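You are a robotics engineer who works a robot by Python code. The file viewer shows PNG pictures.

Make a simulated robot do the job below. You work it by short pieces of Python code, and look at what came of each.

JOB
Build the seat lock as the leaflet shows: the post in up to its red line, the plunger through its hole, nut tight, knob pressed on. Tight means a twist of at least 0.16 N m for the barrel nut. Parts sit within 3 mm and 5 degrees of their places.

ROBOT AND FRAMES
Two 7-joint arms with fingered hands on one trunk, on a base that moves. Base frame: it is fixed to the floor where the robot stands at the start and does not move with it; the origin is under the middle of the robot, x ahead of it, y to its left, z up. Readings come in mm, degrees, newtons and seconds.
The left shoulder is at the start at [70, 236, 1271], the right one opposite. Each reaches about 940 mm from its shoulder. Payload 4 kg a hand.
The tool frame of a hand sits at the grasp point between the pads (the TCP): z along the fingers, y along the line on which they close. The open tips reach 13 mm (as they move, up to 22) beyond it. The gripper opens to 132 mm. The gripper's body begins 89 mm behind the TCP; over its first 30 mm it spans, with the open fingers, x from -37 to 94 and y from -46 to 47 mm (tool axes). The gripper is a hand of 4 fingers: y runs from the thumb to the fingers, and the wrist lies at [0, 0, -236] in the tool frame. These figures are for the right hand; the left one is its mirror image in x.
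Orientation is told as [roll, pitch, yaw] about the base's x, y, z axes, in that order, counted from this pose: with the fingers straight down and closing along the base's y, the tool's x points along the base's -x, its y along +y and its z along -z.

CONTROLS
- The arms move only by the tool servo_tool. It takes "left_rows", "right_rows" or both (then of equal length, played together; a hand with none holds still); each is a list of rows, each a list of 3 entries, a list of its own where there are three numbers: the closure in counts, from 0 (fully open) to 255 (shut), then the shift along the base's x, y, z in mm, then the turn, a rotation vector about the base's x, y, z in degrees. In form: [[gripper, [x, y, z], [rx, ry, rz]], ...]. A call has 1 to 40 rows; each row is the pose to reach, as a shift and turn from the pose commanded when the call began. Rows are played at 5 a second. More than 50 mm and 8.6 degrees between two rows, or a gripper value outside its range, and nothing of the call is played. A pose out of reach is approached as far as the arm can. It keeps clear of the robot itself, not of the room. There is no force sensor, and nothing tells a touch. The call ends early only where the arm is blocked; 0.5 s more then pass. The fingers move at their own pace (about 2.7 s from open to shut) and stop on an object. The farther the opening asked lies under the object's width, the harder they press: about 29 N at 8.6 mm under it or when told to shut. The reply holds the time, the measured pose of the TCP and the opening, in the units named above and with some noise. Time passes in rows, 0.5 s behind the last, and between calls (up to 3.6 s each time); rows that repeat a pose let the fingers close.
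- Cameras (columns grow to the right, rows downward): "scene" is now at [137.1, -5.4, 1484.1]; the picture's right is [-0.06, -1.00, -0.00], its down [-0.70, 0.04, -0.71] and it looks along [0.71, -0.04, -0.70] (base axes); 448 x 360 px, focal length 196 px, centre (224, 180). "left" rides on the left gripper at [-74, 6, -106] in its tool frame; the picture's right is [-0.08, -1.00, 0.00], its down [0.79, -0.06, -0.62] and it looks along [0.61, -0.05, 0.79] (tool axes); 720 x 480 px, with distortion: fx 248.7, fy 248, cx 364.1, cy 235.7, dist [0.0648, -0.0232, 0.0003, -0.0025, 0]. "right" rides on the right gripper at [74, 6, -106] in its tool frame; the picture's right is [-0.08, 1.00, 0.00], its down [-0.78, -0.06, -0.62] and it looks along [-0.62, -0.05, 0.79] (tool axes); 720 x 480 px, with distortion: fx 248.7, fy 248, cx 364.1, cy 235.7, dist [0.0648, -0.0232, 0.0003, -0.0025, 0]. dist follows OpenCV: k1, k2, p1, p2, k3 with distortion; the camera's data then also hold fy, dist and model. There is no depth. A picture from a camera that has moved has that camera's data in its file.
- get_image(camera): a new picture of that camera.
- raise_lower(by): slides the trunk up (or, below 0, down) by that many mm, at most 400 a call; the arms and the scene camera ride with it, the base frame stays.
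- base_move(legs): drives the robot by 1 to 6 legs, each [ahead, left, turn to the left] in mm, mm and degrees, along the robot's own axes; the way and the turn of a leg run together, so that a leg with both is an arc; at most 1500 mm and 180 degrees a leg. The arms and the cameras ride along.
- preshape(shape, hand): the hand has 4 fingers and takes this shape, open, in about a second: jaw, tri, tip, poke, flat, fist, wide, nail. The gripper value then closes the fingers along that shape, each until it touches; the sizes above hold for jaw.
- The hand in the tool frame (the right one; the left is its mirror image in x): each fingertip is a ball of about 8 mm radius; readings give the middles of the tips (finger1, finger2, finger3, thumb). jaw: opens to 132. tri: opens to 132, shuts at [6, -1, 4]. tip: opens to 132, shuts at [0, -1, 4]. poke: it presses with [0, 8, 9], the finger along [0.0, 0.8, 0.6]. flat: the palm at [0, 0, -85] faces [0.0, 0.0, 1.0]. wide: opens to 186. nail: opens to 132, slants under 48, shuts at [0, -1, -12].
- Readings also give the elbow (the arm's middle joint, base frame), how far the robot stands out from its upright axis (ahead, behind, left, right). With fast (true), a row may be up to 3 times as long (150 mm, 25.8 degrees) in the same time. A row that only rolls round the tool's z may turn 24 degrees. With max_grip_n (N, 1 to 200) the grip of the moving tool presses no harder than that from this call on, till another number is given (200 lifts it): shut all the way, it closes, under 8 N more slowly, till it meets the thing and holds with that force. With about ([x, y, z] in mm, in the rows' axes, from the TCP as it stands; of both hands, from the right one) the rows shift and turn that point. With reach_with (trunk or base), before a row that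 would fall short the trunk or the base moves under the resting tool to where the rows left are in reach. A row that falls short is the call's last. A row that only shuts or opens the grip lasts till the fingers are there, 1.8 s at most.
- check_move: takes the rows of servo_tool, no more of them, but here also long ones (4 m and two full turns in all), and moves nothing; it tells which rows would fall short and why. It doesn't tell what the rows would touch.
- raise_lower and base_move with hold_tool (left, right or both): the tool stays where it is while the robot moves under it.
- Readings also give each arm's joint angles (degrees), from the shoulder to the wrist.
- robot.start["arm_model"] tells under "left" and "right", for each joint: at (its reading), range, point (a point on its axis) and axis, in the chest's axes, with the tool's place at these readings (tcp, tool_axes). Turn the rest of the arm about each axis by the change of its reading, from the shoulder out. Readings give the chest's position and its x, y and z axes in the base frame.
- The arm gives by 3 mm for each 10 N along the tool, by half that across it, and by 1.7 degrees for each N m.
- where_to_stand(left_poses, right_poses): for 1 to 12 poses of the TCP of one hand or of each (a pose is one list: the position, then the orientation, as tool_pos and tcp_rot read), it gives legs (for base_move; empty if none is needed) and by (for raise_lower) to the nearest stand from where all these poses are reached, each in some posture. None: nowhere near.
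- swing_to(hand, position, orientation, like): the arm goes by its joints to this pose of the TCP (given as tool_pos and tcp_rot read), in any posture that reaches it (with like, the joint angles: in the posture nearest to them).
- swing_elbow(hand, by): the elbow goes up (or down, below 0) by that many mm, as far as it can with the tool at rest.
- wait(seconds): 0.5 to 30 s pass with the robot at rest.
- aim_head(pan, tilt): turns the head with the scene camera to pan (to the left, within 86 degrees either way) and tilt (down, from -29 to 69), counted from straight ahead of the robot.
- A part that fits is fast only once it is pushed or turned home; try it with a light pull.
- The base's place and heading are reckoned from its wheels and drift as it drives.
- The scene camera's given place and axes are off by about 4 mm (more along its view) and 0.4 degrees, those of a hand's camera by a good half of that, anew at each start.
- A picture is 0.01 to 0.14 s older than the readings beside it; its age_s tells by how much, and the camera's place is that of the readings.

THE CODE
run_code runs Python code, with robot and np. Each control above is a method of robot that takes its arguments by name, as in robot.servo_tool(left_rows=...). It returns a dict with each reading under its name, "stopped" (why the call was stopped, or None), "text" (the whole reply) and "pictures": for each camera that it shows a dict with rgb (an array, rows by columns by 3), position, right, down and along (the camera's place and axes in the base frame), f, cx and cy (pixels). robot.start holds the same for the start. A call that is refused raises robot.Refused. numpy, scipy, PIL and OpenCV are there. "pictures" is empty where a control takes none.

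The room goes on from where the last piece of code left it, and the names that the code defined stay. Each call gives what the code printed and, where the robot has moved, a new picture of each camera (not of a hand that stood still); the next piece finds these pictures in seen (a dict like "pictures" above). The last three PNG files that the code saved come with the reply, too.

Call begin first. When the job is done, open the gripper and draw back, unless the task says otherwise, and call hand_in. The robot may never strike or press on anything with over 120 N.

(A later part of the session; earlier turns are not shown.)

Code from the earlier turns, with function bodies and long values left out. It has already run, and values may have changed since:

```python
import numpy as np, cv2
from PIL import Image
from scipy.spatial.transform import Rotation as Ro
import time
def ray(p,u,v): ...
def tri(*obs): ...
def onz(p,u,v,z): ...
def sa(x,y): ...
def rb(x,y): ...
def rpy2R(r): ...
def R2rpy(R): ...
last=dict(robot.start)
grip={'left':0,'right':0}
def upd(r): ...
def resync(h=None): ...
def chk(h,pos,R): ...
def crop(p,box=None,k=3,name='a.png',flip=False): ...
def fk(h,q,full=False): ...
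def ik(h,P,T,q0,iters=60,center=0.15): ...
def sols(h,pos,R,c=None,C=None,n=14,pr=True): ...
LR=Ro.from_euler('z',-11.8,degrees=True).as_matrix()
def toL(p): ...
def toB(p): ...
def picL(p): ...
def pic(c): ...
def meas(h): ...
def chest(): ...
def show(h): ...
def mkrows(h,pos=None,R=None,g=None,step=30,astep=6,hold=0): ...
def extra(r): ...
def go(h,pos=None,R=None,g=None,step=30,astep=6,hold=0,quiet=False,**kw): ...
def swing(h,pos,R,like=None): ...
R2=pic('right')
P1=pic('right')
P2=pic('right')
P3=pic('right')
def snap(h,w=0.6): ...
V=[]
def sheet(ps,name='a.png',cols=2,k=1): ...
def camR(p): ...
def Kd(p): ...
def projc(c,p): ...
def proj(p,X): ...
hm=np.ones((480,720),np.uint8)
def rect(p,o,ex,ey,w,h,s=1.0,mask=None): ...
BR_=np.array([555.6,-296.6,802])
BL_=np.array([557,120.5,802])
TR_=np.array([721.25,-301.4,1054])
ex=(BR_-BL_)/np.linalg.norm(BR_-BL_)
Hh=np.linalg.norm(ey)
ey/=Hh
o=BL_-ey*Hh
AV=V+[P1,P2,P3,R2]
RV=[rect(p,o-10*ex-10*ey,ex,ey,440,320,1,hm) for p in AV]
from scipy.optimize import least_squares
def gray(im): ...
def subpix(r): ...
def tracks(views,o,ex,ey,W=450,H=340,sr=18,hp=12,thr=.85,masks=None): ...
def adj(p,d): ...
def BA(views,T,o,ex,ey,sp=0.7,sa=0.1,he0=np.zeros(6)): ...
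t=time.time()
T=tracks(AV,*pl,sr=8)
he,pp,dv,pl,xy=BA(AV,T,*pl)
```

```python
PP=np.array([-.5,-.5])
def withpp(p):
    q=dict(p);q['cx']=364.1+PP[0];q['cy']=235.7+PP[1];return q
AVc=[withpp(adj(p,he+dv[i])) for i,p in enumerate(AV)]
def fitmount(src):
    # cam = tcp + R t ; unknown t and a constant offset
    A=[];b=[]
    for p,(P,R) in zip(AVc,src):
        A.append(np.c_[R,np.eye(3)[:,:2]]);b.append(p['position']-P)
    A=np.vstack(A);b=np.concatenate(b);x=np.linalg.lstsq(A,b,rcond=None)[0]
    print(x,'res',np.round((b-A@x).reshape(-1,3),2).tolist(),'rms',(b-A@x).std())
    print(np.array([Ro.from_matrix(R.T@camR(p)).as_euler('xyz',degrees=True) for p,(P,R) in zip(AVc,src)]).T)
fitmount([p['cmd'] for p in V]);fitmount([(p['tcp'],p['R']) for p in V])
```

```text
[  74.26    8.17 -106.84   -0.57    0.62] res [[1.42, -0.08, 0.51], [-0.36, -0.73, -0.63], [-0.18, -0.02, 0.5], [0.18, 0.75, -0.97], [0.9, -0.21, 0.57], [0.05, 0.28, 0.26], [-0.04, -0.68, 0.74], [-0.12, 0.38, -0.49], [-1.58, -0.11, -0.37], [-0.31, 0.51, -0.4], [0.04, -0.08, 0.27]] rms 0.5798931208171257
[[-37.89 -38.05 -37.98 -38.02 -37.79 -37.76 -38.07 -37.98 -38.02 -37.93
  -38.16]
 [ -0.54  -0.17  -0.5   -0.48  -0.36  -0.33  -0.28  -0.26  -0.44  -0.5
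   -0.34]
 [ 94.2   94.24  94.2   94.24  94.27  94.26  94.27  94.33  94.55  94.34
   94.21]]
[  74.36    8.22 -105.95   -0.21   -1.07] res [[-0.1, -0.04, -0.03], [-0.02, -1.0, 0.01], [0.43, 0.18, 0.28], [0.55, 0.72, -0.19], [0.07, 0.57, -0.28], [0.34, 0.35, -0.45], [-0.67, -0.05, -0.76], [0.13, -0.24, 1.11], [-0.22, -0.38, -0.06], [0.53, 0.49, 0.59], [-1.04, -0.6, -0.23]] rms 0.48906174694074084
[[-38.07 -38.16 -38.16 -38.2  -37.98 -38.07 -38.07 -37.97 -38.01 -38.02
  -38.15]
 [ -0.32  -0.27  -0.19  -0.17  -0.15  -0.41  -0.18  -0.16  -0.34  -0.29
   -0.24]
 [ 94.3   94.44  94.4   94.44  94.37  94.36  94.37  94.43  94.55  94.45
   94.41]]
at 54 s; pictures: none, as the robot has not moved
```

```python
MT={'right':(np.array([74.3,8.2,-106.2]),Ro.from_euler('xyz',[-38.08,-0.25,94.41],degrees=True).as_matrix())}
HE={'right':he.copy(),'left':np.zeros(6)}
LP=pl
acc=np.zeros((340,450,3));wt=np.zeros((340,450))
for p in AVc:
    im,m,uv=rect(p,*LP,450,340,1,hm)
    du=np.gradient(uv,axis=1);dw=np.gradient(uv,axis=0);det=np.abs(du[...,0]*dw[...,1]-du[...,1]*dw[...,0])
    dt=cv2.distanceTransform(m.astype(np.uint8),cv2.DIST_L2,3)
    w=np.minimum(det,1.5)**2*np.minimum(dt/15,1)**2*m
    g=im.astype(float);g*=170/max(np.percentile(g[m>0][:,1],80),1)
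    acc+=g*w[...,None];wt+=w
MOS=np.clip(acc/np.maximum(wt,1e-9)[...,None],0,255).astype(np.uint8);MG=gray(MOS)
mm=cv2.erode((wt>1e-3).astype(np.uint8),np.ones((27,27),np.uint8),borderValue=0);mm[:,:22]=0;mm[:,-35:]=0;mm[-30:]=0;mm[:25]=0
MF=cv2.goodFeaturesToTrack(MG,300,0.02,9,mask=mm,blockSize=11)[:,0].astype(int);print(len(MF))
Image.fromarray(MOS).resize((900,680)).save('a.png')
def fuse(p):
    h=p['h'];q=withpp(adj(p,HE[h]))
    if h in MT:
        t,Rm=MT[h];C=p['tcp']+p['R']@t;Rc=p['R']@Rm
        q['position']=(q['position']+C)/2
        Rn=Ro.from_matrix([camR(q),Rc]).mean(weights=[2,1]).as_matrix();q['right'],q['down'],q['along']=Rn.T
    return q
def loc(p,sp=0.5,sa=0.07,sr=6,pr=True,q=None):
    q=fuse(p) if q is None else q;q0=q;o,ex,ey=LP;hp=12;d=np.zeros(6);n=0;res=0
    for it in range(2):
        im,m,uv=rect(q,o,ex,ey,450,340,1);G=gray(im);M=cv2.erode(m.astype(np.uint8),np.ones((29,29),np.uint8),borderValue=0)
        X=[];U=[]
        for x,y in MF:
            if not M[y,x]: continue
            x0=max(0,x-hp-sr);y0=max(0,y-hp-sr)
            mx,a,b=subpix(cv2.matchTemplate(G[y0:y+hp+sr+1,x0:x+hp+sr+1],MG[y-hp:y+hp+1,x-hp:x+hp+1],cv2.TM_CCOEFF_NORMED))
            if mx>.92: X.append(o+ex*x+ey*y);U.append(proj(q,o+ex*(a+x0+hp)+ey*(b+y0+hp)))
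        n=len(X)
        if n<6: break
        X=np.array(X);U=np.array(U)
        def f(d):
            e=(proj(adj(q0,d),X)-U)/0.2;m_=np.linalg.norm(e,axis=1,keepdims=True);e=e*np.sqrt(np.log1p((m_/1.5)**2)*2.25/(m_*m_+1e-12))
            return np.r_[e.ravel(),d/np.array([sp]*3+[sa]*3)]
        r0=least_squares(lambda d:np.r_[((proj(adj(q0,d),X)-U)/0.3).ravel(),d/np.array([sp]*3+[sa]*3)],d,loss='soft_l1')
        r=least_squares(f,r0.x);d=r.x;q=adj(q0,d);res=np.median(np.linalg.norm(proj(q,X)-U,axis=1))
    h=p['h']
    if h in MT:
        t,Rm=MT[h];q['Rv']=camR(q)@Rm.T;q['tv']=q['position']-q['Rv']@t
        if pr: print('loc',h,'n',n,'res %.2f'%res,'d',d,'tcp',q['tv'],'rot',R2rpy(q['Rv']))
    elif pr: print('loc',h,'n',n,'res %.2f'%res,'d',d)
    return q
def sl(h,**k): return loc(snap(h),**k)
VL=[loc(p) for p in V]
```

```text
code17:8: RuntimeWarning: overflow encountered in multiply
  du=np.gradient(uv,axis=1);dw=np.gradient(uv,axis=0);det=np.abs(du[...,0]*dw[...,1]-du[...,1]*dw[...,0])
code17:8: RuntimeWarning: invalid value encountered in subtract
  du=np.gradient(uv,axis=1);dw=np.gradient(uv,axis=0);det=np.abs(du[...,0]*dw[...,1]-du[...,1]*dw[...,0])
code17:13: RuntimeWarning: invalid value encountered in cast
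  MOS=np.clip(acc/np.maximum(wt,1e-9)[...,None],0,255).astype(np.uint8);MG=gray(MOS)
128
loc right n 56 res 0.05 d [-0.18  0.35 -0.3   0.    0.01  0.  ] tcp [ 470.54 -249.63  960.96] rot [-0.28  0.23  0.19]
loc right n 13 res 0.11 d [-0.04  0.65  0.6  -0.04 -0.03  0.05] tcp [ 469.28 -259.82  920.03] rot [  0.06   0.05 -44.86]
loc right n 8 res 0.07 d [-0.23 -0.04  0.2  -0.03 -0.01 -0.02] tcp [ 478.96 -269.19  931.25] rot [ -0.25   0.09 -89.81]
loc right n 32 res 0.08 d [-0.04 -0.    0.97 -0.01  0.01  0.05] tcp [ 479.41 -198.68  999.57] rot [ -0.2    0.08 -89.82]
loc right n 46 res 0.06 d [-0.2  -0.85 -0.7   0.06  0.05 -0.01] tcp [ 469.83 -279.99  930.86] rot [-0.1   0.28 45.14]
loc right n 38 res 0.08 d [-0.28 -0.38  0.25  0.02 -0.02  0.01] tcp [ 479.37 -289.67  920.61] rot [-0.01  0.33 90.14]
loc right n 45 res 0.07 d [ 0.54 -0.7  -0.01  0.03  0.05  0.02] tcp [ 479.2  -170.11  931.51] rot [-0.02  0.02 90.14]
loc right n 48 res 0.09 d [-0.32 -0.37 -1.41  0.04  0.    0.  ] tcp [479.19 -79.25 969.97] rot [-0.01  0.09 90.09]
loc right n 55 res 0.06 d [ 0.05 -0.5  -0.33  0.06 -0.04  0.03] tcp [468.09  -0.04 990.23] rot [-0.18  0.07 44.88]
loc right n 60 res 0.06 d [-0.25 -0.03 -0.28 -0.   -0.01 -0.01] tcp [468.83  20.77 980.09] rot [-0.23  0.16  0.07]
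loc right n 76 res 0.07 d [-0.71  0.44  0.46 -0.01 -0.01 -0.04] tcp [459.89  40.4  991.08] rot [ -0.11  -0.04 -44.81]
at 54 s; pictures: a.png
```

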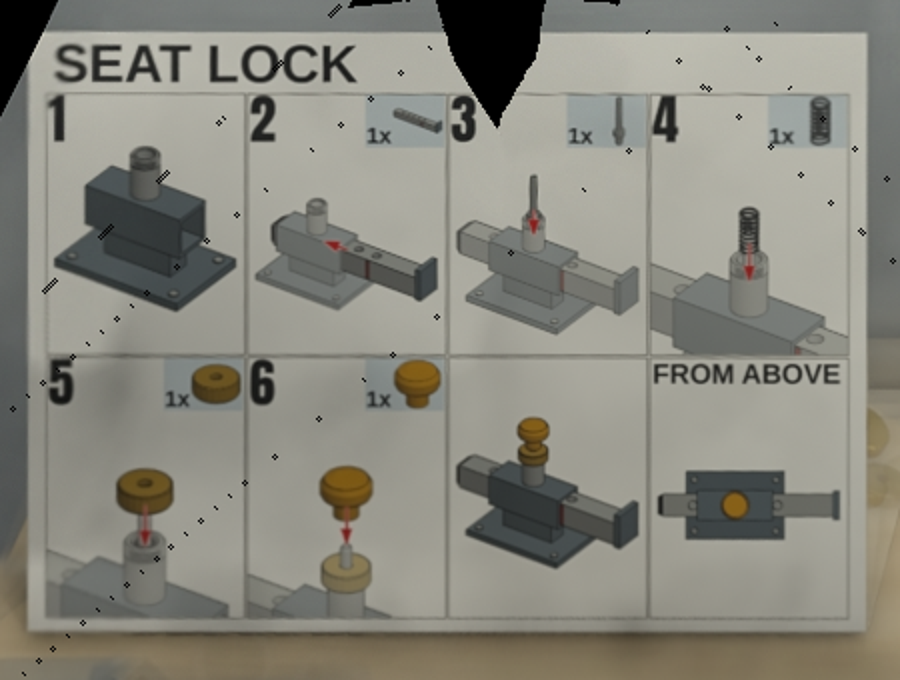

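```python
HV=[]
for p,o in [([470,30,945],[0,0,-45]),([475,22,935],[0,0,0]),([485,10,935],[0,0,90]),([485,-75,935],[0,0,90]),([485,-75,870],[0,0,90])]:
    r=go('right',p,o,astep=8)
    if r['bad']: break
    HV.append(sl('right'))
sheet([HV[i]['rgb'][20:320,210:510] for i in(0,1,2,4)],'b.png',2,2.5)
```

```text
right t 55.3 pos [469.82  31.85 944.9 ] rot [ -0.1  -0.1 -44.6] open 131.7 J [105.8, 4.6, -111.0, 98.7, -68.4, 12.6, 138.3]
loc right n 47 res 0.09 d [-0.45  0.03  0.53 -0.02 -0.05 -0.04] tcp [470.01  30.91 944.64] rot [ -0.1   -0.02 -44.78]
right t 57.5 pos [474.97  23.32 935.5 ] rot [-0.   0.2  0.3] open 131.7 J [109.5, 3.7, -117.8, 99.7, -60.8, 15.0, 94.7]
loc right n 57 res 0.06 d [-0.47 -0.4   0.26  0.08 -0.08 -0.04] tcp [473.56  22.66 935.01] rot [0.03 0.25 0.19]
right t 61.0 pos [485.96  11.32 935.6 ] rot [-0.3  0.3 90.3] open 131.7 J [117.9, 0.1, -129.1, 101.1, -47.4, 20.2, 8.6]
loc right n 19 res 0.10 d [ 0.42 -0.87 -0.54  0.07  0.    0.02] tcp [485.12  10.05 935.09] rot [-0.25  0.4  90.16]
right t 62.6 pos [485.84 -73.2  936.3 ] rot [-0.3  0.2 90.2] open 131.7 J [116.4, 14.5, -128.4, 109.1, -53.0, 14.2, 0.5]
loc right n 37 res 0.09 d [ 0.7  -1.02  0.09  0.08  0.04 -0.02] tcp [484.52 -74.67 936.02] rot [-0.27  0.38 90.12]
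right t 64.2 pos [485.21 -73.63 871.  ] rot [-0.2  0.  90.2] open 131.7 J [106.4, 14.4, -128.2, 104.9, -53.4, 7.0, -2.7]
loc right n 15 res 0.20 d [ 0.17 -0.39 -0.78  0.03  0.03  0.  ] tcp [483.93 -74.67 870.79] rot [-0.09  0.03 90.2 ]
at 65 s; pictures: scene, right, b.png
```

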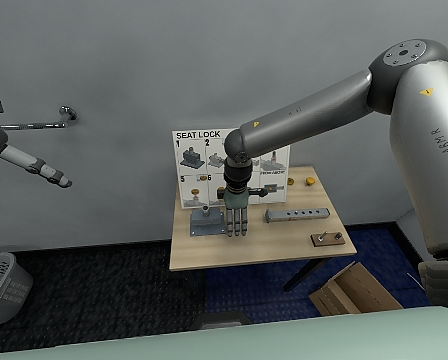

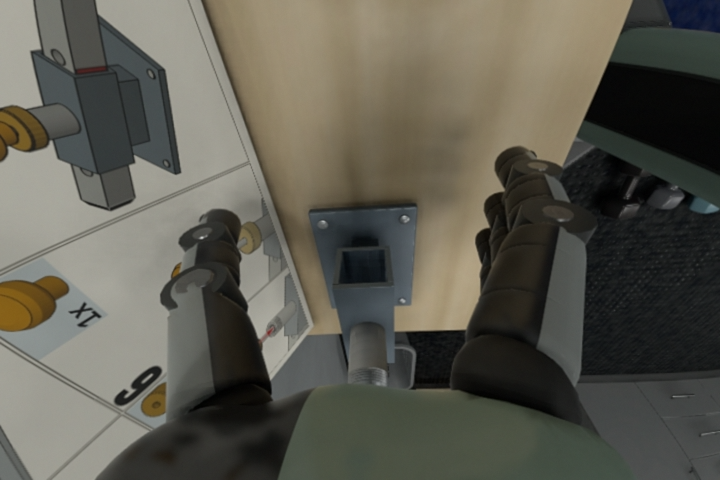

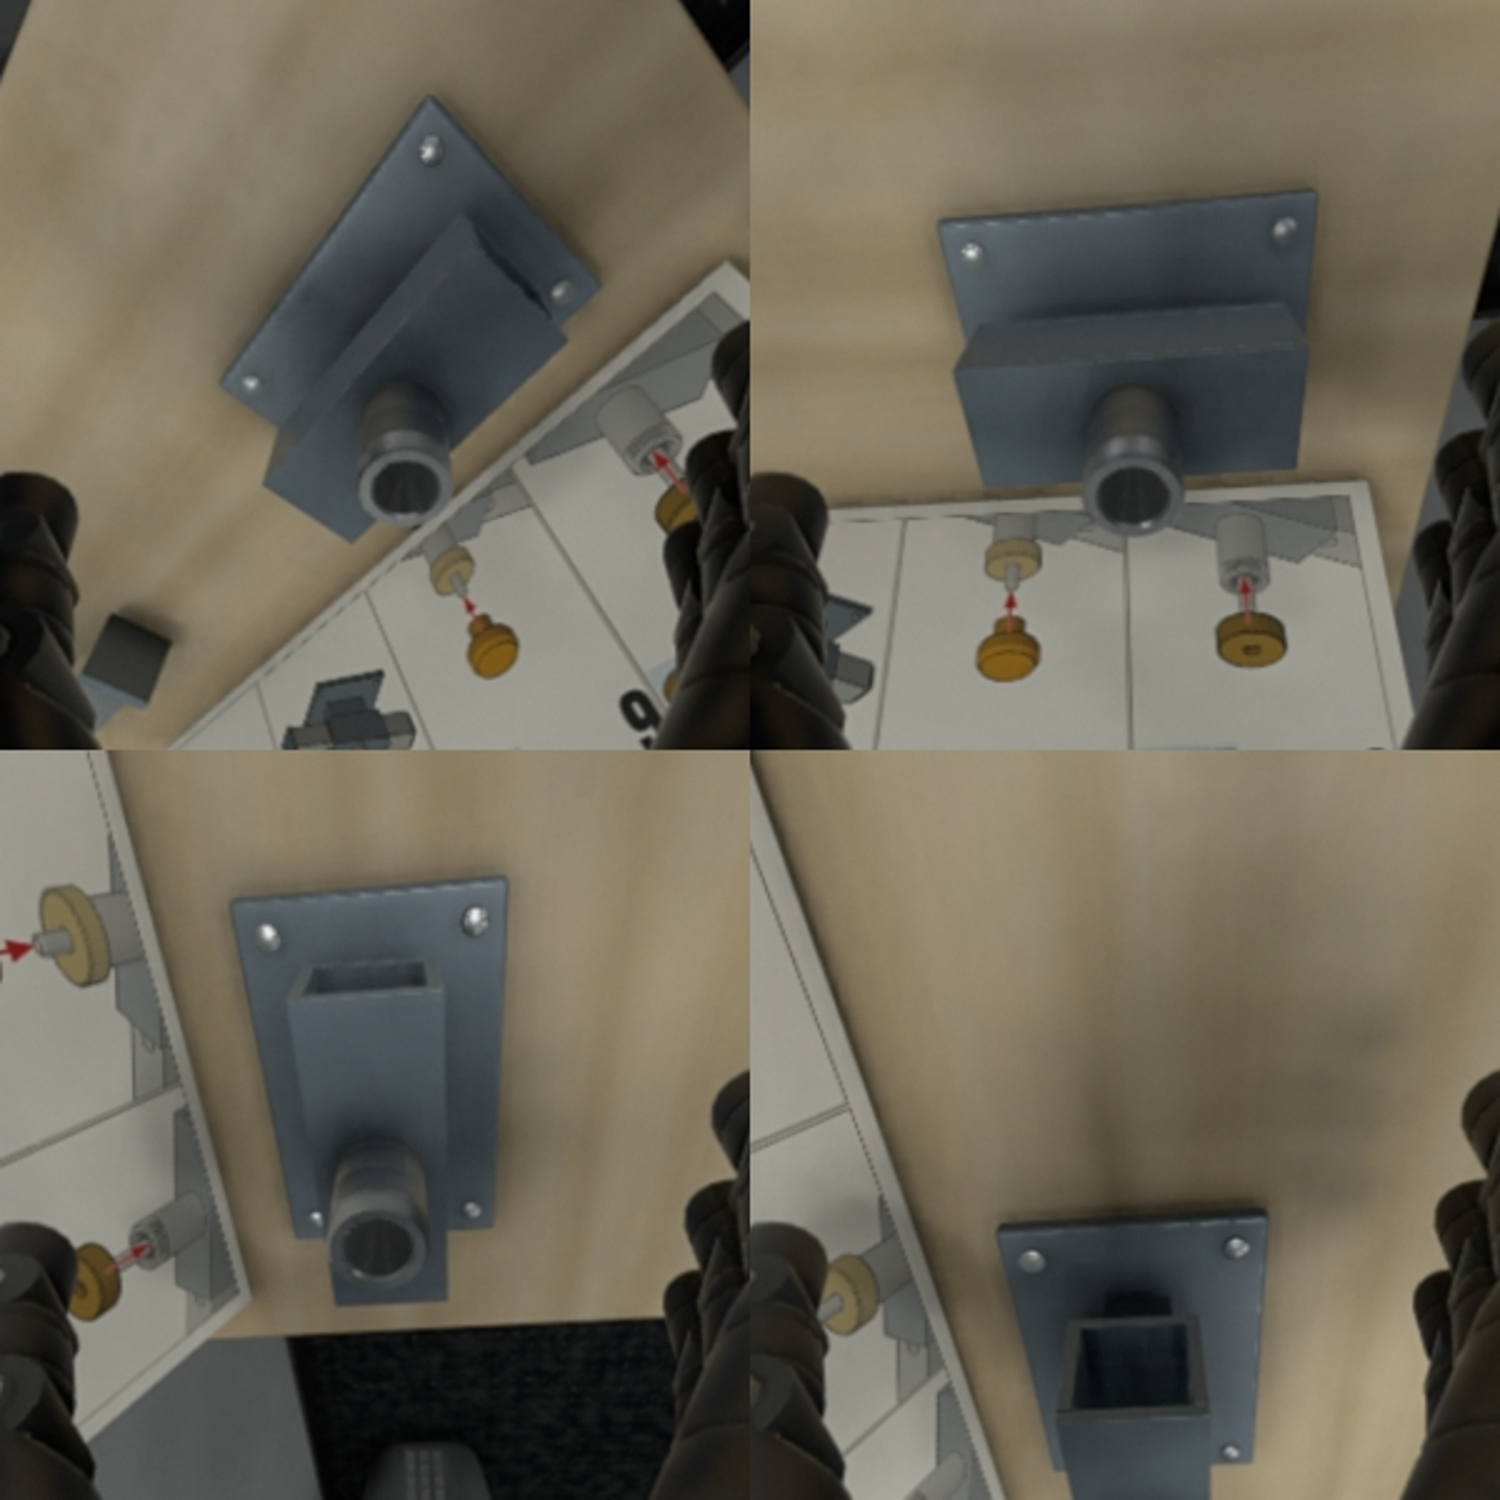

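```python
bad=((MOS.sum(2)==0)&(cv2.medianBlur(MOS,7).sum(2)>0)).astype(np.uint8)
MOS=cv2.inpaint(MOS,bad,2,cv2.INPAINT_TELEA);MG=gray(MOS)
mm=cv2.erode((MOS.sum(2)>0).astype(np.uint8),np.ones((27,27),np.uint8),borderValue=0);mm[:,:22]=0;mm[:,-35:]=0;mm[-30:]=0;mm[:25]=0
MF=cv2.goodFeaturesToTrack(MG,300,0.01,8,mask=mm,blockSize=9)[:,0].astype(int);print(len(MF))
def hs(x,y):
    i=int(x//750)+2*int(y//750);return (HV[(0,1,2,4)[i]],(x%750+.5)/2.5-.5+210,(y%750+.5)/2.5-.5+20)
for n,l in dict(A=[(264,484),(955,373),(444,987),(1210,1412)],B=[(352,543),(982,487),(288,997),(1058,1413)],C=[(479,258),(1309,342),(447,1300)],D=[(567,339),(1297,467),(336,1305)],Ab=[(980,322),(438,958),(1199,1317)],Bb=[(302,966),(1066,1321)],bar=[(405,487),(1133,495),(378,1247)],pFR=[(221,383),(939,222),(508,881),(1267,1217)],pFL=[(429,98),(1317,192),(494,1227)],pBR=[(231,903),(998,1230)]).items():
    print(n,tri(*[hs(*a) for a in l]))
def grid(im,o2,s,step=10,lab=True,axes=(0,1)):
    return im
def planeview(p,c,ex,ey,w,h,s=6,tick=10):
    c=np.array(c,float);ex=np.array(ex,float);ey=np.array(ey,float)
    im,m,_=rect(p,c-ex*w/2-ey*h/2,ex,ey,w,h,s);im=np.ascontiguousarray(im)
    for k in range(-int(w/2//tick),int(w/2//tick)+1):
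        for j in range(-int(h/2//tick),int(h/2//tick)+1):
            x=int(round((w/2+k*tick)*s));y=int(round((h/2+j*tick)*s))
            cv2.drawMarker(im,(x,y),(255,0,0) if k==0 and j==0 else (0,255,0),cv2.MARKER_CROSS,9 if k==0 and j==0 else 4,1)
    return im
def top(p,c,w,h,s=6,tick=10): return planeview(p,c,[0,-1,0],[-1,0,0],w,h,s,tick)
print([tri((VL[0],u0,v0),(VL[2],u2,v2),(VL[4],u4,v4)) for (u0,v0,u2,v2,u4,v4) in [(331,161.5,374,168,347,166.5),(275,164.5,376,219.5,290.5,119.5),(218.5,167,377.5,259,216.5,58)]])
```

```text
205
A (array([466.84, -26.35, 872.57]), [0.41, 0.75, 0.69, 0.49])
B (array([505.65, -27.19, 871.84]), [0.6, 0.67, 0.56, 0.9])
C (array([467.26,  72.04, 874.23]), [2.67, 2.18, 0.55])
D (array([505.47,  72.95, 872.58]), [0.18, 0.24, 0.1])
Ab (array([465.96, -26.09, 835.02]), [0.08, 0.45, 0.42])
Bb (array([506.19, -26.88, 834.66]), [0.35, 0.35])
bar (array([486.1 ,  23.14, 912.01]), [0.13, 0.06, 0.12])
pFR (array([441.96, -40.34, 804.12]), [0.56, 0.14, 0.5, 0.15])
pFL (array([441.71,  86.69, 806.21]), [0.47, 0.24, 0.31])
pBR (array([530.32, -40.43, 802.27]), [0.04, 0.04])
[(array([ 487.56, -282.51,  829.5 ]), [0.44, 0.89, 0.52]), (array([ 487.28, -338.14,  828.27]), [0.32, 0.47, 0.58]), (array([ 486.78, -394.23,  827.64]), [0.42, 0.24, 0.59])]
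at 65 s; pictures: none, as the robot has not moved
```

```python
def bright(im,g=1.6): return np.clip(im.astype(float)*g,0,255).astype(np.uint8)
mv=[planeview(p,[486,-26.8,853],[1,0,0],[0,0,-1],60,60,10) for p in (HV[4],HV[3],VL[6],VL[0])]
sheet([bright(m,2) for m in mv],'a.png',2)
sheet([top(VL[i],[487,-320,829],280,60,5) for i in(0,1,2,4,5)],'b.png',1)
```

```text
at 65 s; pictures: a.png, b.png
```

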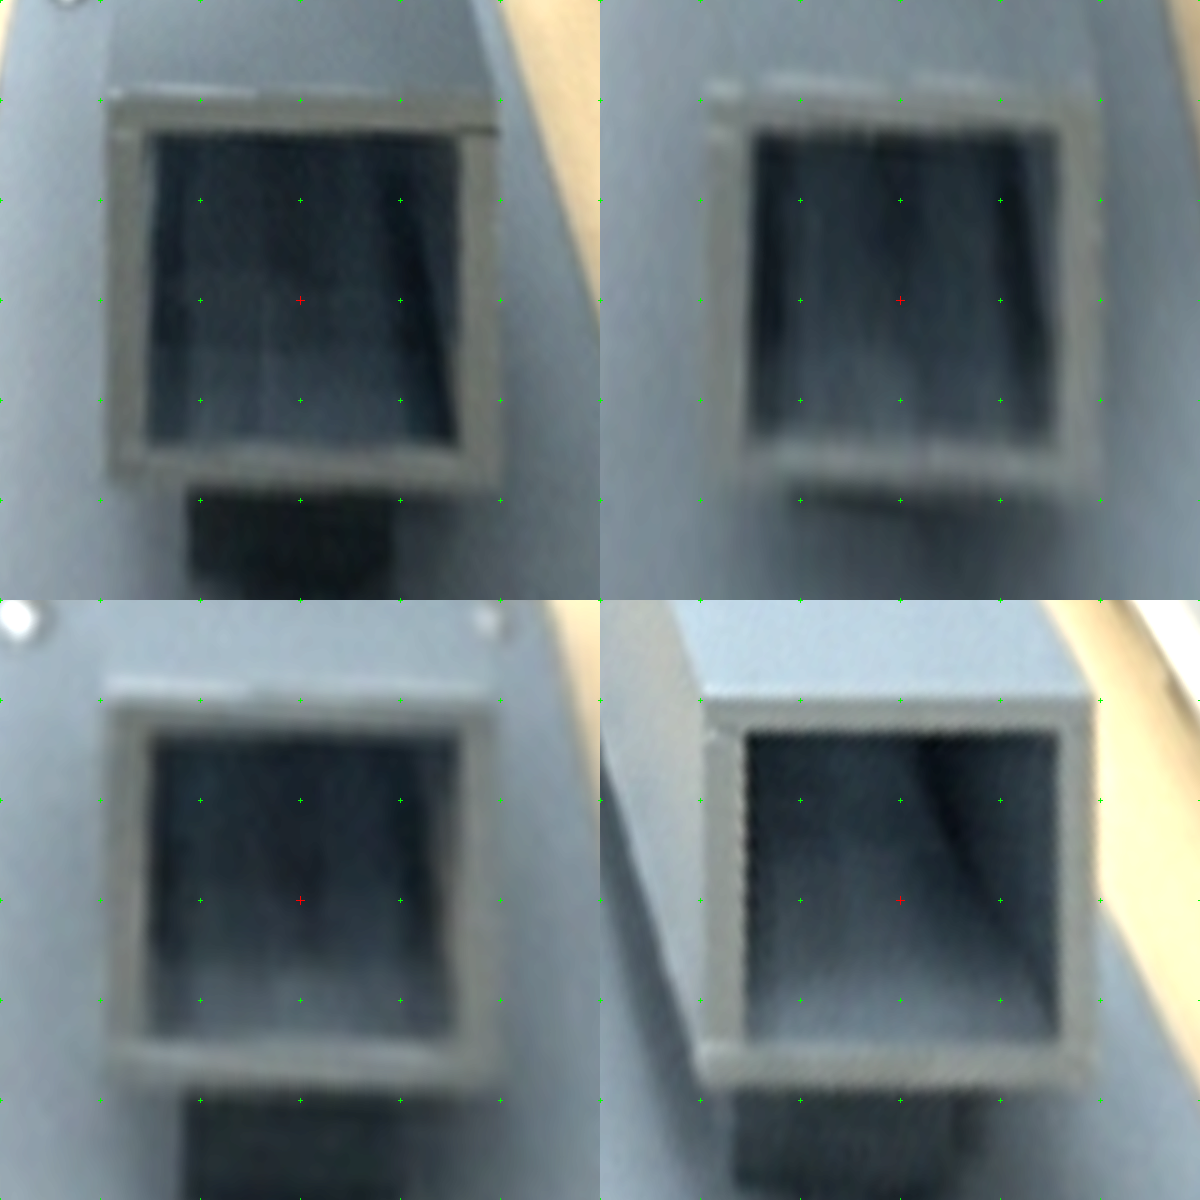

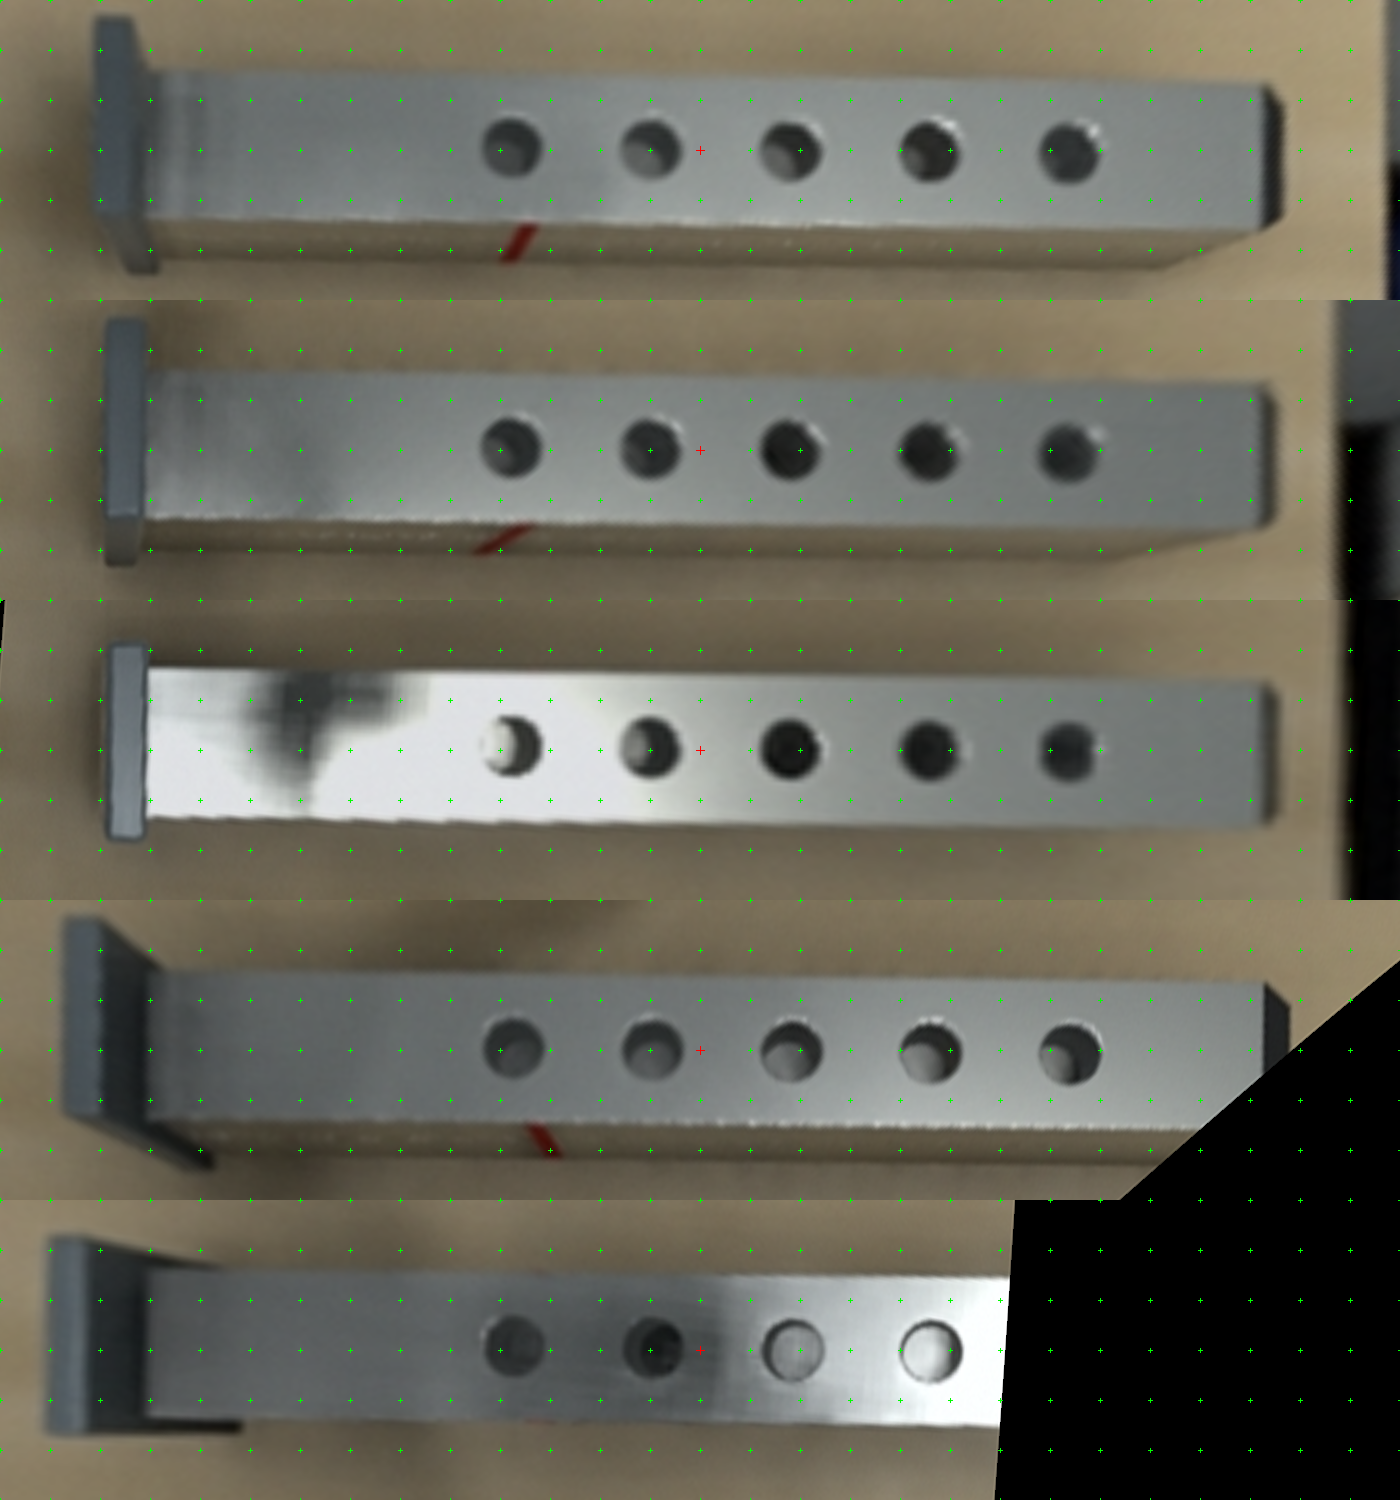

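```python
go('right',[480,-100,960],[0,0,90]);go('right',[470,-290,960],[0,0,0],astep=8)
ims=[]
for sh in('jaw','tri','tip'):
    upd(robot.preshape(shape=sh,hand='right'));grip['right']=0
    for g in(0,120,170,200,225,255):
        go('right',g=g,hold=2,quiet=True);print(sh,g,last['right_opening'],last['right_fingertips'])
        if g in(170,255): ims.append(pic('right'))
    go('right',g=0,hold=2,quiet=True)
sheet(ims,'a.png',2)
upd(robot.preshape(shape='jaw',hand='right'));
```

```text
right t 66.1 pos [479.27 -96.53 962.8 ] rot [-0.2 -0.3 90.2] open 131.7 J [117.7, 20.9, -124.7, 112.5, -58.2, 14.8, -2.3]
right t 69.3 pos [ 469.84 -289.54  960.1 ] rot [-0.1 -0.3  0.2] open 131.7 J [120.5, 51.1, -129.4, 117.8, -68.4, 9.4, 61.9]
jaw 0 131.7 [[23.4, 74.6, 5.0], [-0.3, 74.3, 4.7], [-22.7, 73.4, 5.4], [-1.1, -74.9, 3.8]]
jaw 120 69.4 [[22.2, 41.5, 4.7], [-0.4, 41.7, 4.8], [-22.1, 42.4, 4.8], [-0.2, -44.8, 3.1]]
jaw 170 44.3 [[23.4, 30.2, 4.4], [0.0, 30.0, 4.9], [-22.2, 30.2, 4.5], [0.7, -30.8, 4.3]]
jaw 200 27.7 [[23.3, 21.1, 4.7], [0.0, 21.8, 5.2], [-23.6, 21.8, 4.2], [0.1, -23.2, 3.3]]
jaw 225 15.8 [[22.6, 14.8, 5.1], [0.1, 15.8, 5.1], [-23.3, 14.9, 4.6], [0.1, -17.4, 2.7]]
jaw 255 0.0 [[23.4, -8.1, -1.6], [-0.2, 12.8, 6.9], [-22.8, -8.6, -1.8], [-0.2, 3.1, -1.2]]
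tri 0 131.4 [[23.0, 74.0, 5.6], [-0.2, 73.7, 5.4], [-22.7, 102.9, -11.8], [0.0, -75.5, 2.6]]
tri 120 68.7 [[23.0, 43.2, 5.0], [0.2, 42.7, 5.1], [-23.1, 99.6, -9.0], [0.2, -44.5, 2.1]]
tri 170 43.9 [[23.4, 30.4, 4.8], [-0.2, 28.9, 4.3], [-22.8, 96.8, -7.7], [0.4, -31.0, 2.8]]
tri 200 28.7 [[23.5, 22.4, 5.0], [0.4, 22.1, 4.7], [-23.0, 101.6, -12.5], [-0.3, -22.7, 3.0]]
tri 225 15.0 [[22.9, 14.2, 4.6], [-0.3, 15.3, 5.3], [-23.0, 101.6, -12.5], [0.6, -17.7, 3.5]]
tri 255 0.0 [[23.1, -13.1, -3.4], [0.2, 9.6, 6.0], [-23.4, 90.9, -3.4], [-0.1, -0.5, 0.6]]
tip 0 131.4 [[23.7, 101.5, -12.3], [0.1, 74.0, 4.4], [-23.2, 98.8, -9.5], [-1.0, -75.8, 3.7]]
tip 120 69.7 [[22.9, 101.0, -11.1], [0.5, 43.0, 5.7], [-22.9, 101.6, -12.2], [0.5, -45.0, 3.0]]
tip 170 43.4 [[22.4, 98.3, -8.4], [0.1, 30.0, 5.2], [-22.8, 102.7, -12.8], [-0.8, -31.2, 4.2]]
tip 200 27.4 [[23.2, 102.4, -11.8], [-0.1, 21.5, 4.6], [-22.9, 99.7, -10.0], [-0.1, -24.5, 3.4]]
tip 225 15.0 [[22.7, 100.8, -11.4], [-0.3, 15.7, 4.8], [-23.0, 97.9, -8.7], [0.1, -17.6, 4.7]]
tip 255 0.0 [[22.1, 89.0, -1.8], [-0.6, 3.4, 3.9], [-22.7, 90.8, -2.7], [-0.7, -6.1, 2.7]]
at 106 s; pictures: scene, right, a.png
```

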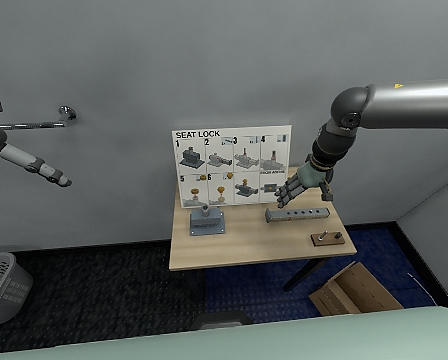

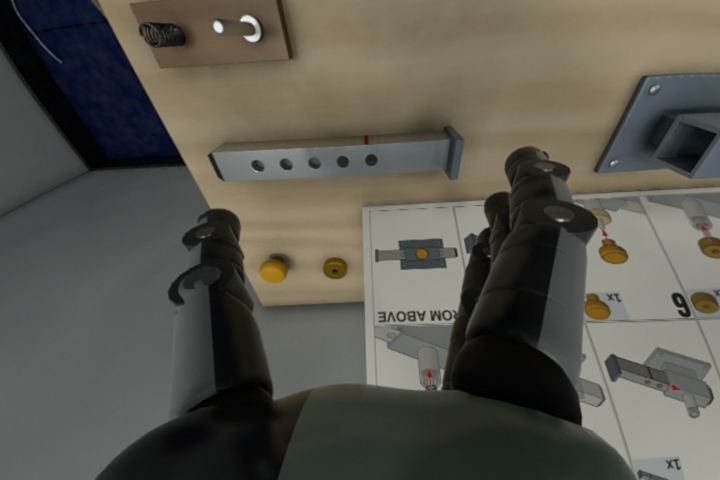

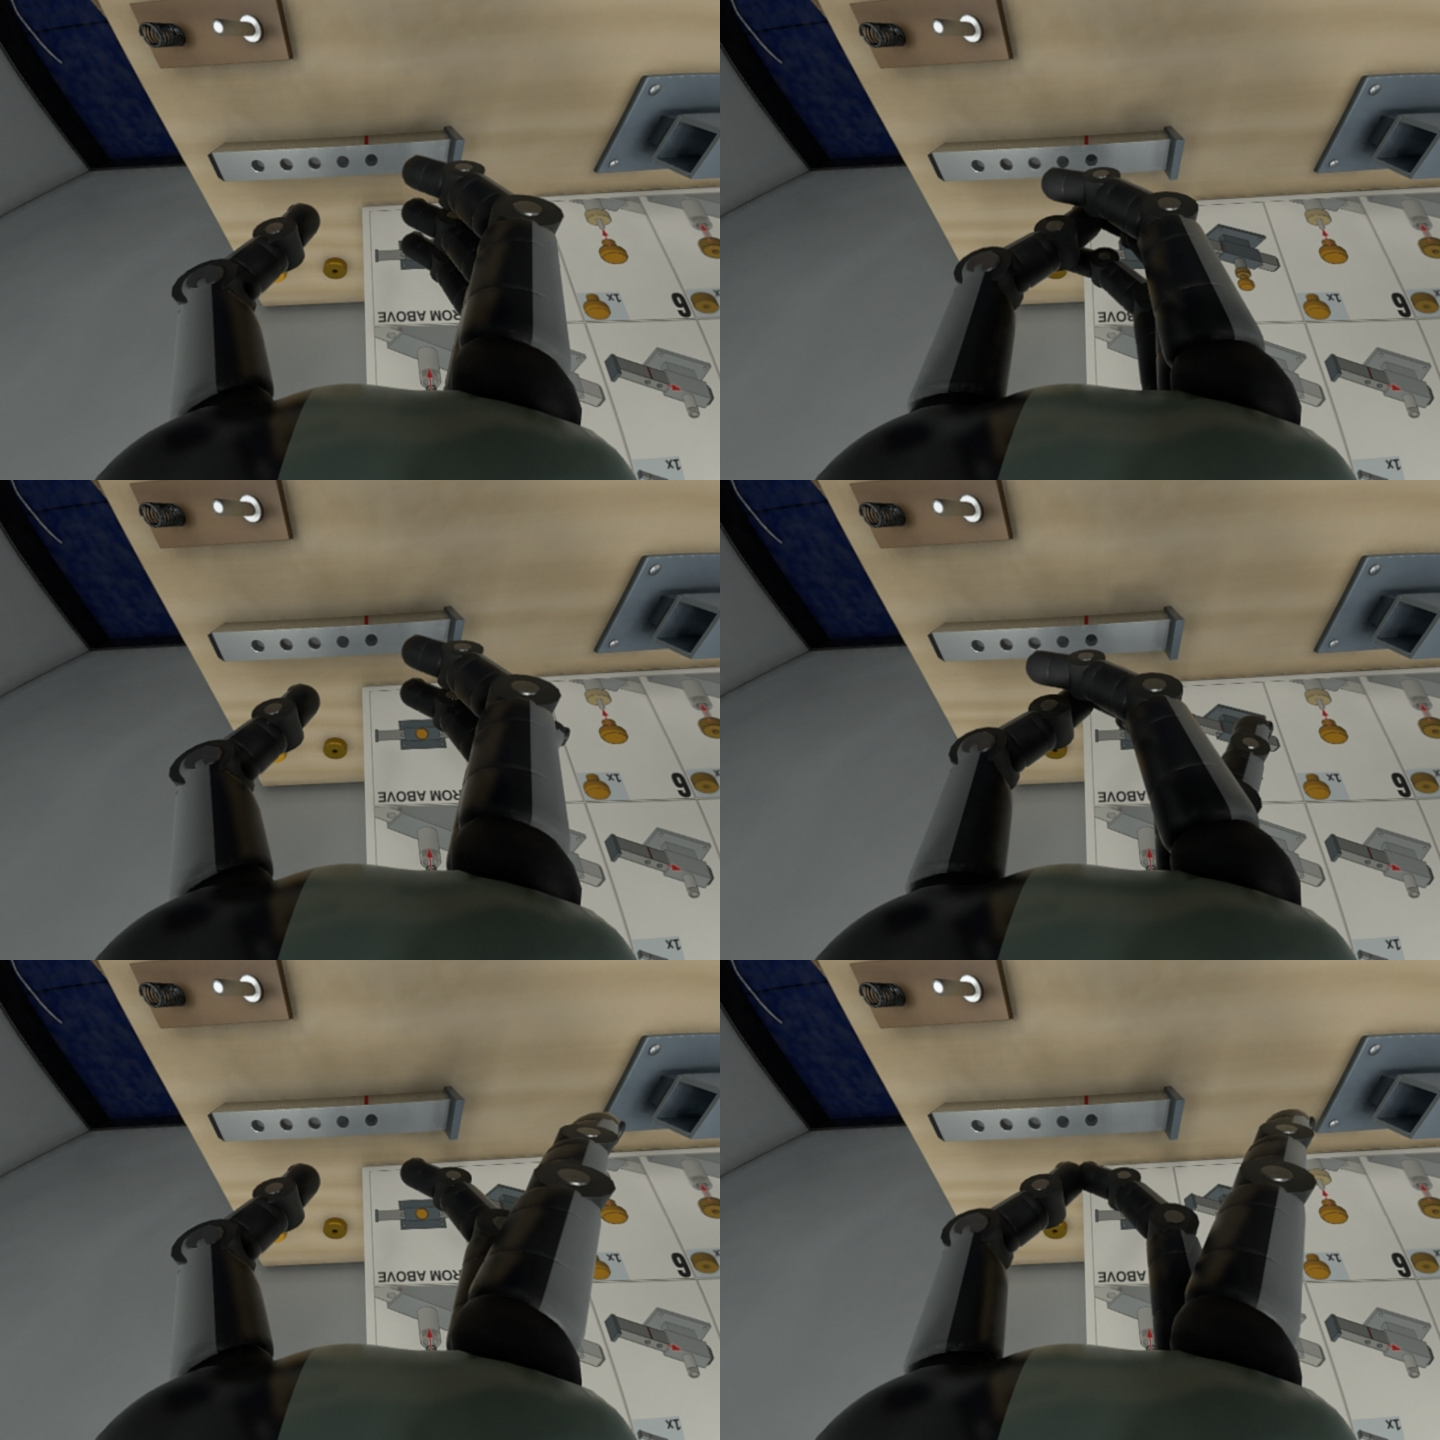

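```python
p=picL(robot.start['pictures']['left']);P0=toL(robot.start['left_tool_pos']);R0l=LR.T@rpy2R(robot.start['left_tcp_rot'])
MTn={'left':(np.array([-74,6,-106.]),R0l.T@camR(p)),'right':MT['right']}
def look(h,C,Tg,roll=0,off=0):
    # picture upside down (camera under/behind the hand): picture-down points up ; off = target this many degrees toward picture top
    C=np.array(C,float);a=np.array(Tg,float)-C;a/=np.linalg.norm(a)
    d=np.array([0,0,1.]);d-=a*(d@a);d/=np.linalg.norm(d);r=np.cross(d,a)
    Rc=np.array([r,d,a]).T@Ro.from_euler('z',roll,degrees=True).as_matrix()@Ro.from_euler('x',-off,degrees=True).as_matrix()
    t,Rm=MTn[h];R=Rc@Rm.T
    return C-R@t,R
for C in ([260,120,980],[280,200,980],[330,270,990],[250,60,960]):
  for roll in(0,):
    P,R=look('left',C,[486,0,880],roll);print(C,roll,P,R2rpy(R),'wrist',P-236*R[:,2]);sols('left',P,R,n=6)
```

```text
[260, 120, 980] 0 [364.35  65.15 926.61] [ -2.57  30.53 147.04] wrist [ 258.11  121.41 1129.68]
[280, 200, 980] 0 [366.3  116.91 931.06] [ -2.8   32.66 130.74] wrist [ 274.56  205.78 1129.49]
[330, 270, 990] 0 [390.27 166.69 940.58] [ -2.77  32.43 114.92] wrist [ 326.64  276.53 1139.52]
[ 80.  76. -95. 142. -49. -14.  -7.] margin 2 elbow [ 188.  567. 1244.]
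[250, 60, 960] 0 [367.05  30.75 913.19] [ -2.9   33.67 160.57] wrist [ 239.84   62.96 1109.33]
[ 112.  -12. -127.  141.  -71.  -41.  134.] margin 3 elbow [ 393.  142. 1374.]
[  -3.   16.  -41.  142.  -35. -101.  -31.] margin 2 elbow [ 80. 315. 928.]
at 106 s; pictures: none, as the robot has not moved
```

```python
Tg=np.array([486,10,890.])
for az in(180,155,130,105):
  for roll in(-90,-45,0,45):
    a=np.radians(az);el=np.radians(14);C=Tg+280*np.array([np.cos(a)*np.cos(el),np.sin(a)*np.cos(el),np.sin(el)])
    P,R=look('left',C,Tg,roll);out=''
    for dz in(0,100):
        o=sols('left',P,R,c=chest()[0]+[0,0,dz],n=4,pr=False)
        out+=' | '+('%d %s'%(o[0][1],np.round(o[0][0]).astype(int).tolist()) if o else '---')
    print(az,roll,np.round(P),'wr',np.round(P-236*R[:,2]),out)
```

```text
180 -90 [340.   3. 926.] wr [159. 149. 971.]  | 7 [-51, 4, -12, 136, -27, -10, -4] | 26 [-21, 39, -57, 118, 25, 2, 12]
180 -45 [338.   6. 921.] wr [ 183.  108. 1066.]  | --- | 12 [-39, 14, -34, 132, 10, -39, -48]
180 0 [338.  10. 920.] wr [ 193.   10. 1106.]  | --- | 11 [32, 26, -91, 128, -27, -104, 23]
180 45 [339.  15. 922.] wr [ 183.  -88. 1067.]  | --- | ---
155 -90 [350.  66. 926.] wr [248. 274. 971.]  | 13 [-32, 25, 6, 130, -54, 4, 25] | 31 [-29, 24, -1, 112, -52, 11, 9]
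155 -45 [350.  68. 921.] wr [ 253.  227. 1066.]  | --- | 13 [-9, 57, -42, 131, -17, -24, 0]
155 0 [352.  73. 920.] wr [ 220.  134. 1106.]  | --- | 7 [-33, 13, -33, 137, 27, -61, -116]
155 45 [355.  77. 922.] wr [ 170.   49. 1067.]  | --- | 0 [41, 28, -103, 127, -41, -114, -7]
130 -90 [387. 118. 926.] wr [382. 349. 971.]  | 31 [27, 71, -64, 113, -21, 40, 41] | 29 [6, 49, -34, 93, -55, 37, 13]
130 -45 [388. 120. 921.] wr [ 366.  305. 1066.]  | 16 [10, 62, -25, 127, -57, 6, 11] | 28 [36, 67, -74, 116, -30, 9, 3]
130 0 [391. 124. 920.] wr [ 298.  235. 1106.]  | 0 [27, 64, -45, 144, -58, -33, -4] | 12 [9, 60, -46, 132, -35, -36, -34]
130 45 [395. 126. 922.] wr [ 216.  179. 1067.]  | --- | 10 [-39, 16, -20, 133, 10, -40, -156]
105 -90 [442. 150. 926.] wr [535. 361. 971.]  | 23 [81, 51, -124, 85, -11, 73, 44] | 32 [63, 38, -106, 60, -52, 76, 3]
105 -45 [443. 151. 921.] wr [ 502.  328. 1066.]  | 0 [-66, 137, 21, 105, 3, 45, 19] | 31 [62, 53, -90, 89, -53, 35, -18]
105 0 [448. 153. 920.] wr [ 410.  293. 1106.]  | 19 [61, 69, -76, 124, -50, 0, -31] | 29 [72, 63, -108, 115, -29, -1, -38]
105 45 [453. 154. 922.] wr [ 313.  277. 1067.]  | 7 [-13, 43, -1, 137, -54, -31, -95] | 21 [-21, 20, 6, 122, -54, -31, -127]
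at 106 s; pictures: none, as the robot has not moved
```

```python
c=chest()[0]+[0,0,80]
for n,P,o in [('post',[487,-295,818],[0,0,-90]),('ins',[486,-170,858],[0,0,90]),('ins2',[486,-60,858],[0,0,90]),('bar',[486,23,930],[0,0,0]),('plunger',[380,-365,850],[0,0,0]),('spring',[380,-425,830],[0,0,0]),('nut',[660,-345,812],[0,0,0]),('knob',[650,-420,822],[0,0,0])]:
    print(n);sols('right',P,o,c=c,n=6)
for az,roll in((155,-90),(150,-60),(165,-90)):
    a=np.radians(az);C=Tg+280*np.array([np.cos(a)*np.cos(el),np.sin(a)*np.cos(el),np.sin(el)])
    P,R=look('left',C,Tg,roll);print(az,roll,P,R2rpy(R));sols('left',P,R,c=c,n=6)
```

```text
post
[ 60.  49. -85.  91. -71. -19. 127.] margin 13 elbow [ 292. -477. 1225.]
ins
[  83.   33. -114.   98.  -64.   -9.  -26.] margin 20 elbow [ 379. -397. 1300.]
[   6.   -4.   -4.  103.  -10. -109. -165.] margin 6 elbow [ 140. -208. 1007.]
ins2
[  80.   17. -109.   90.  -68.  -10.  -17.] margin 16 elbow [ 409. -309. 1279.]
bar
[  94.    4. -114.   90.  -66.    4.   86.] margin 18 elbow [ 424. -229. 1357.]
plunger
[ 61.  71. -92. 113. -66. -20.  38.] margin 18 elbow [ 201. -551. 1278.]
[ 43.  70. -69. 112. -73. -23.  36.] margin 11 elbow [ 184. -550. 1248.]
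[  -9.    2.   17.  117.   14. -109. -120.] margin 6 elbow [  50. -255. 1001.]
[  -2.  -12.   35.  116.  -25. -110. -102.] margin 5 elbow [  88. -182. 1004.]
spring
[ 54.  75. -87. 106. -61. -17.  26.] margin 23 elbow [ 173. -561. 1279.]
[ 25.  72. -51. 105. -70. -22.  22.] margin 14 elbow [ 149. -557. 1239.]
[  95.   69. -139.  107.  -47.  -10.   33.] margin 8 elbow [ 218. -551. 1338.]
[  -7.    8.   18.  109.   35. -107. -141.] margin 8 elbow [  63. -292. 1005.]
nut
[ 38.   9.   9.  48. -20. -87. -83.] margin 28 elbow [ 311. -292. 1098.]
[  39.    4.    7.   47.   23.  -87. -121.] margin 27 elbow [ 318. -264. 1100.]
[ 55.  19. -20.  22. -63. -59. -34.] margin 20 elbow [ 364. -337. 1182.]
[ 78.   2. 134.  34.  53.  26. 131.] margin 13 elbow [ 410. -266. 1257.]
knob
[ 40.  15.  14.  44. -29. -86. -82.] margin 29 elbow [ 313. -332. 1113.]
[  75.   24. -124.   26.  -57.   27.   15.] margin 23 elbow [ 388. -350. 1249.]
[ 78.  10. 137.  30.  53.  29. 124.] margin 10 elbow [ 401. -318. 1257.]
155 -90 [350.43  65.7  925.99] [  78.95   -4.35 -153.03]
[-13.  58. -45. 118.  -3.  16.  29.] margin 26 elbow [  51.  520. 1145.]
[167. 122. 134. 118.  -3.  16.  29.] margin 3 elbow [  52.  521. 1146.]
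150 -60 [355.68  78.71 922.75] [  59.15   17.18 -167.72]
[  51.   69. -111.  127.    8.   -3.   22.] margin 17 elbow [ 186.  551. 1243.]
[  78.   59. -147.  127.   26.   -5.   27.] margin 0 elbow [ 258.  527. 1281.]
165 -90 [342.82  41.31 925.99] [  78.95   -4.35 -143.03]
[ 20.  59. -99. 121.  36.   5.  32.] margin 23 elbow [ 141.  519. 1153.]
[-10.  56. -60. 121.  15.   7.  26.] margin 23 elbow [  54.  510. 1131.]
at 106 s; pictures: none, as the robot has not moved
```

```python
r=upd(robot.raise_lower(by=80));resync();show('right');print(extra(r),chest()[0])
a=np.radians(155);C=Tg+310*np.array([np.cos(a)*np.cos(el),np.sin(a)*np.cos(el),np.sin(el)])
PO,RO=look('left',C,Tg,-90);print(PO)
Pm=PO+[20,170,60]
o=sols('left',Pm,RO,n=6)
swing('left',Pm,RO,like=[-13,58,-45,118,-3,16,29])
```

```text
right t 107.5 pos [ 469.16 -288.76 1040.1 ] rot [-0.1 -0.2  0.3] open 131.9 J [120.7, 50.9, -129.6, 117.9, -68.2, 9.5, 62.0]
[] [   7.89    1.85 1347.4 ]
[324.05  78.   933.25]
[-25.  92. -44. 118.  27.  39.  51.] margin 26 elbow [  91.  586. 1330.]
[  55.   92. -121.  118.   23.   39.   49.] margin 26 elbow [  77.  586. 1325.]
[-46.  47.  23. 117. -48.  36.  26.] margin 20 elbow [ -69.  501. 1168.]
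[] None
left t 114.9 pos [345.01 248.81 993.4 ] rot [  79.    -4.5 -153.1] open 131.8 J [-14.8, 91.9, -53.5, 117.9, 26.8, 39.5, 50.4]
at 115 s; pictures: scene, right, left
```

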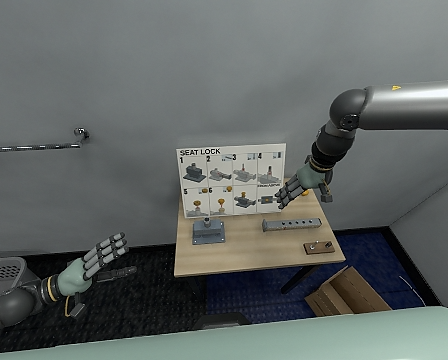

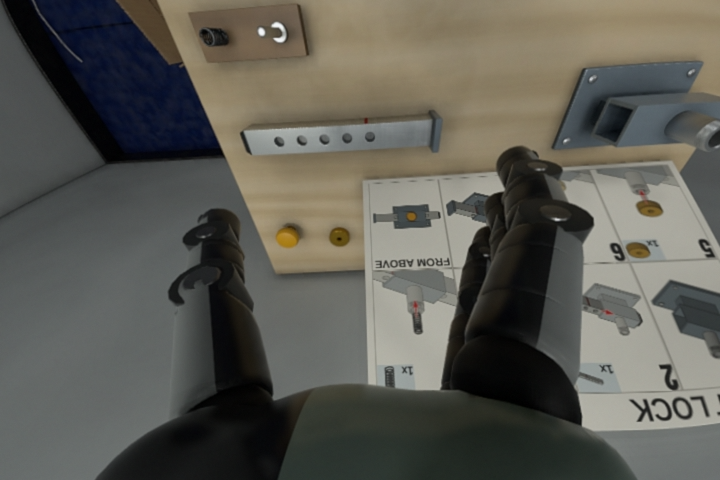

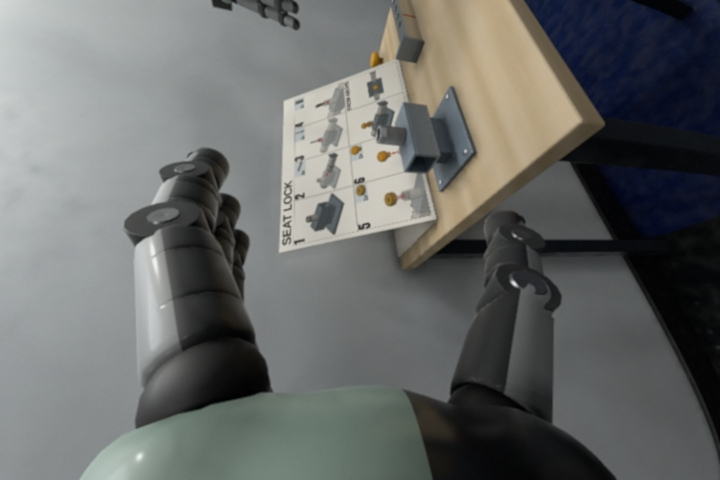

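```python
PO,RO=look('left',[205,70,935],[486,-10,875],-90);print(PO)
go('left',PO,RO)
q=loc(snap('left'),sp=3,sa=.5,sr=12);HE['left']=np.r_[camR(withpp(adj(snap('left',0),np.zeros(6)))).T@(q['position']-snap('left',0)['position']),Ro.from_matrix(camR(snap('left',0)).T@camR(q)).as_rotvec(degrees=True)];print(HE['left'])
def up(p,box,k=3,name='a.png'):
    im=p['rgb'][box[1]:box[3],box[0]:box[2]]
    im=np.rot90(im,-1) if p['h']=='left' else im[::-1,::-1]
    Image.fromarray(np.ascontiguousarray(im)).resize((int(im.shape[1]*k),int(im.shape[0]*k)),Image.BICUBIC).save(name)
print(proj(q,[486.1,23.1,912]))
sheet([planeview(q,[466.8,0,870],[0,-1,0],[0,0,-1],180,140,6)],'a.png',1)
go('right',[486.8,-292,900],[0,0,-89.5],g=130,astep=8)
G0=sl('right')
```

```text
[324.79  28.81 908.52]
left t 117.7 pos [323.55  27.34 909.5 ] rot [  80.9   -2.8 -144.2] open 131.8 J [-12.6, 52.2, -60.2, 117.4, 15.2, 12.0, 20.2]
loc left n 137 res 0.12 d [ 0.6  -3.41 -0.82 -0.02 -0.03  0.05]
[ 0.6  -3.41 -0.82 -0.02 -0.03  0.05]
[331.88 267.33]
right t 121.1 pos [ 486.04 -289.83  900.1 ] rot [ -0.2   0.1 -89.8] open 64.1 J [93.9, 49.1, -121.2, 103.8, -61.9, -3.8, 142.9]
loc right n 6 res 0.18 d [-0.07  0.83  0.7  -0.04 -0.02  0.04] tcp [ 485.8  -292.27  899.65] rot [ -0.26   0.12 -89.75]
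at 122 s; pictures: scene, right, left, a.png
```

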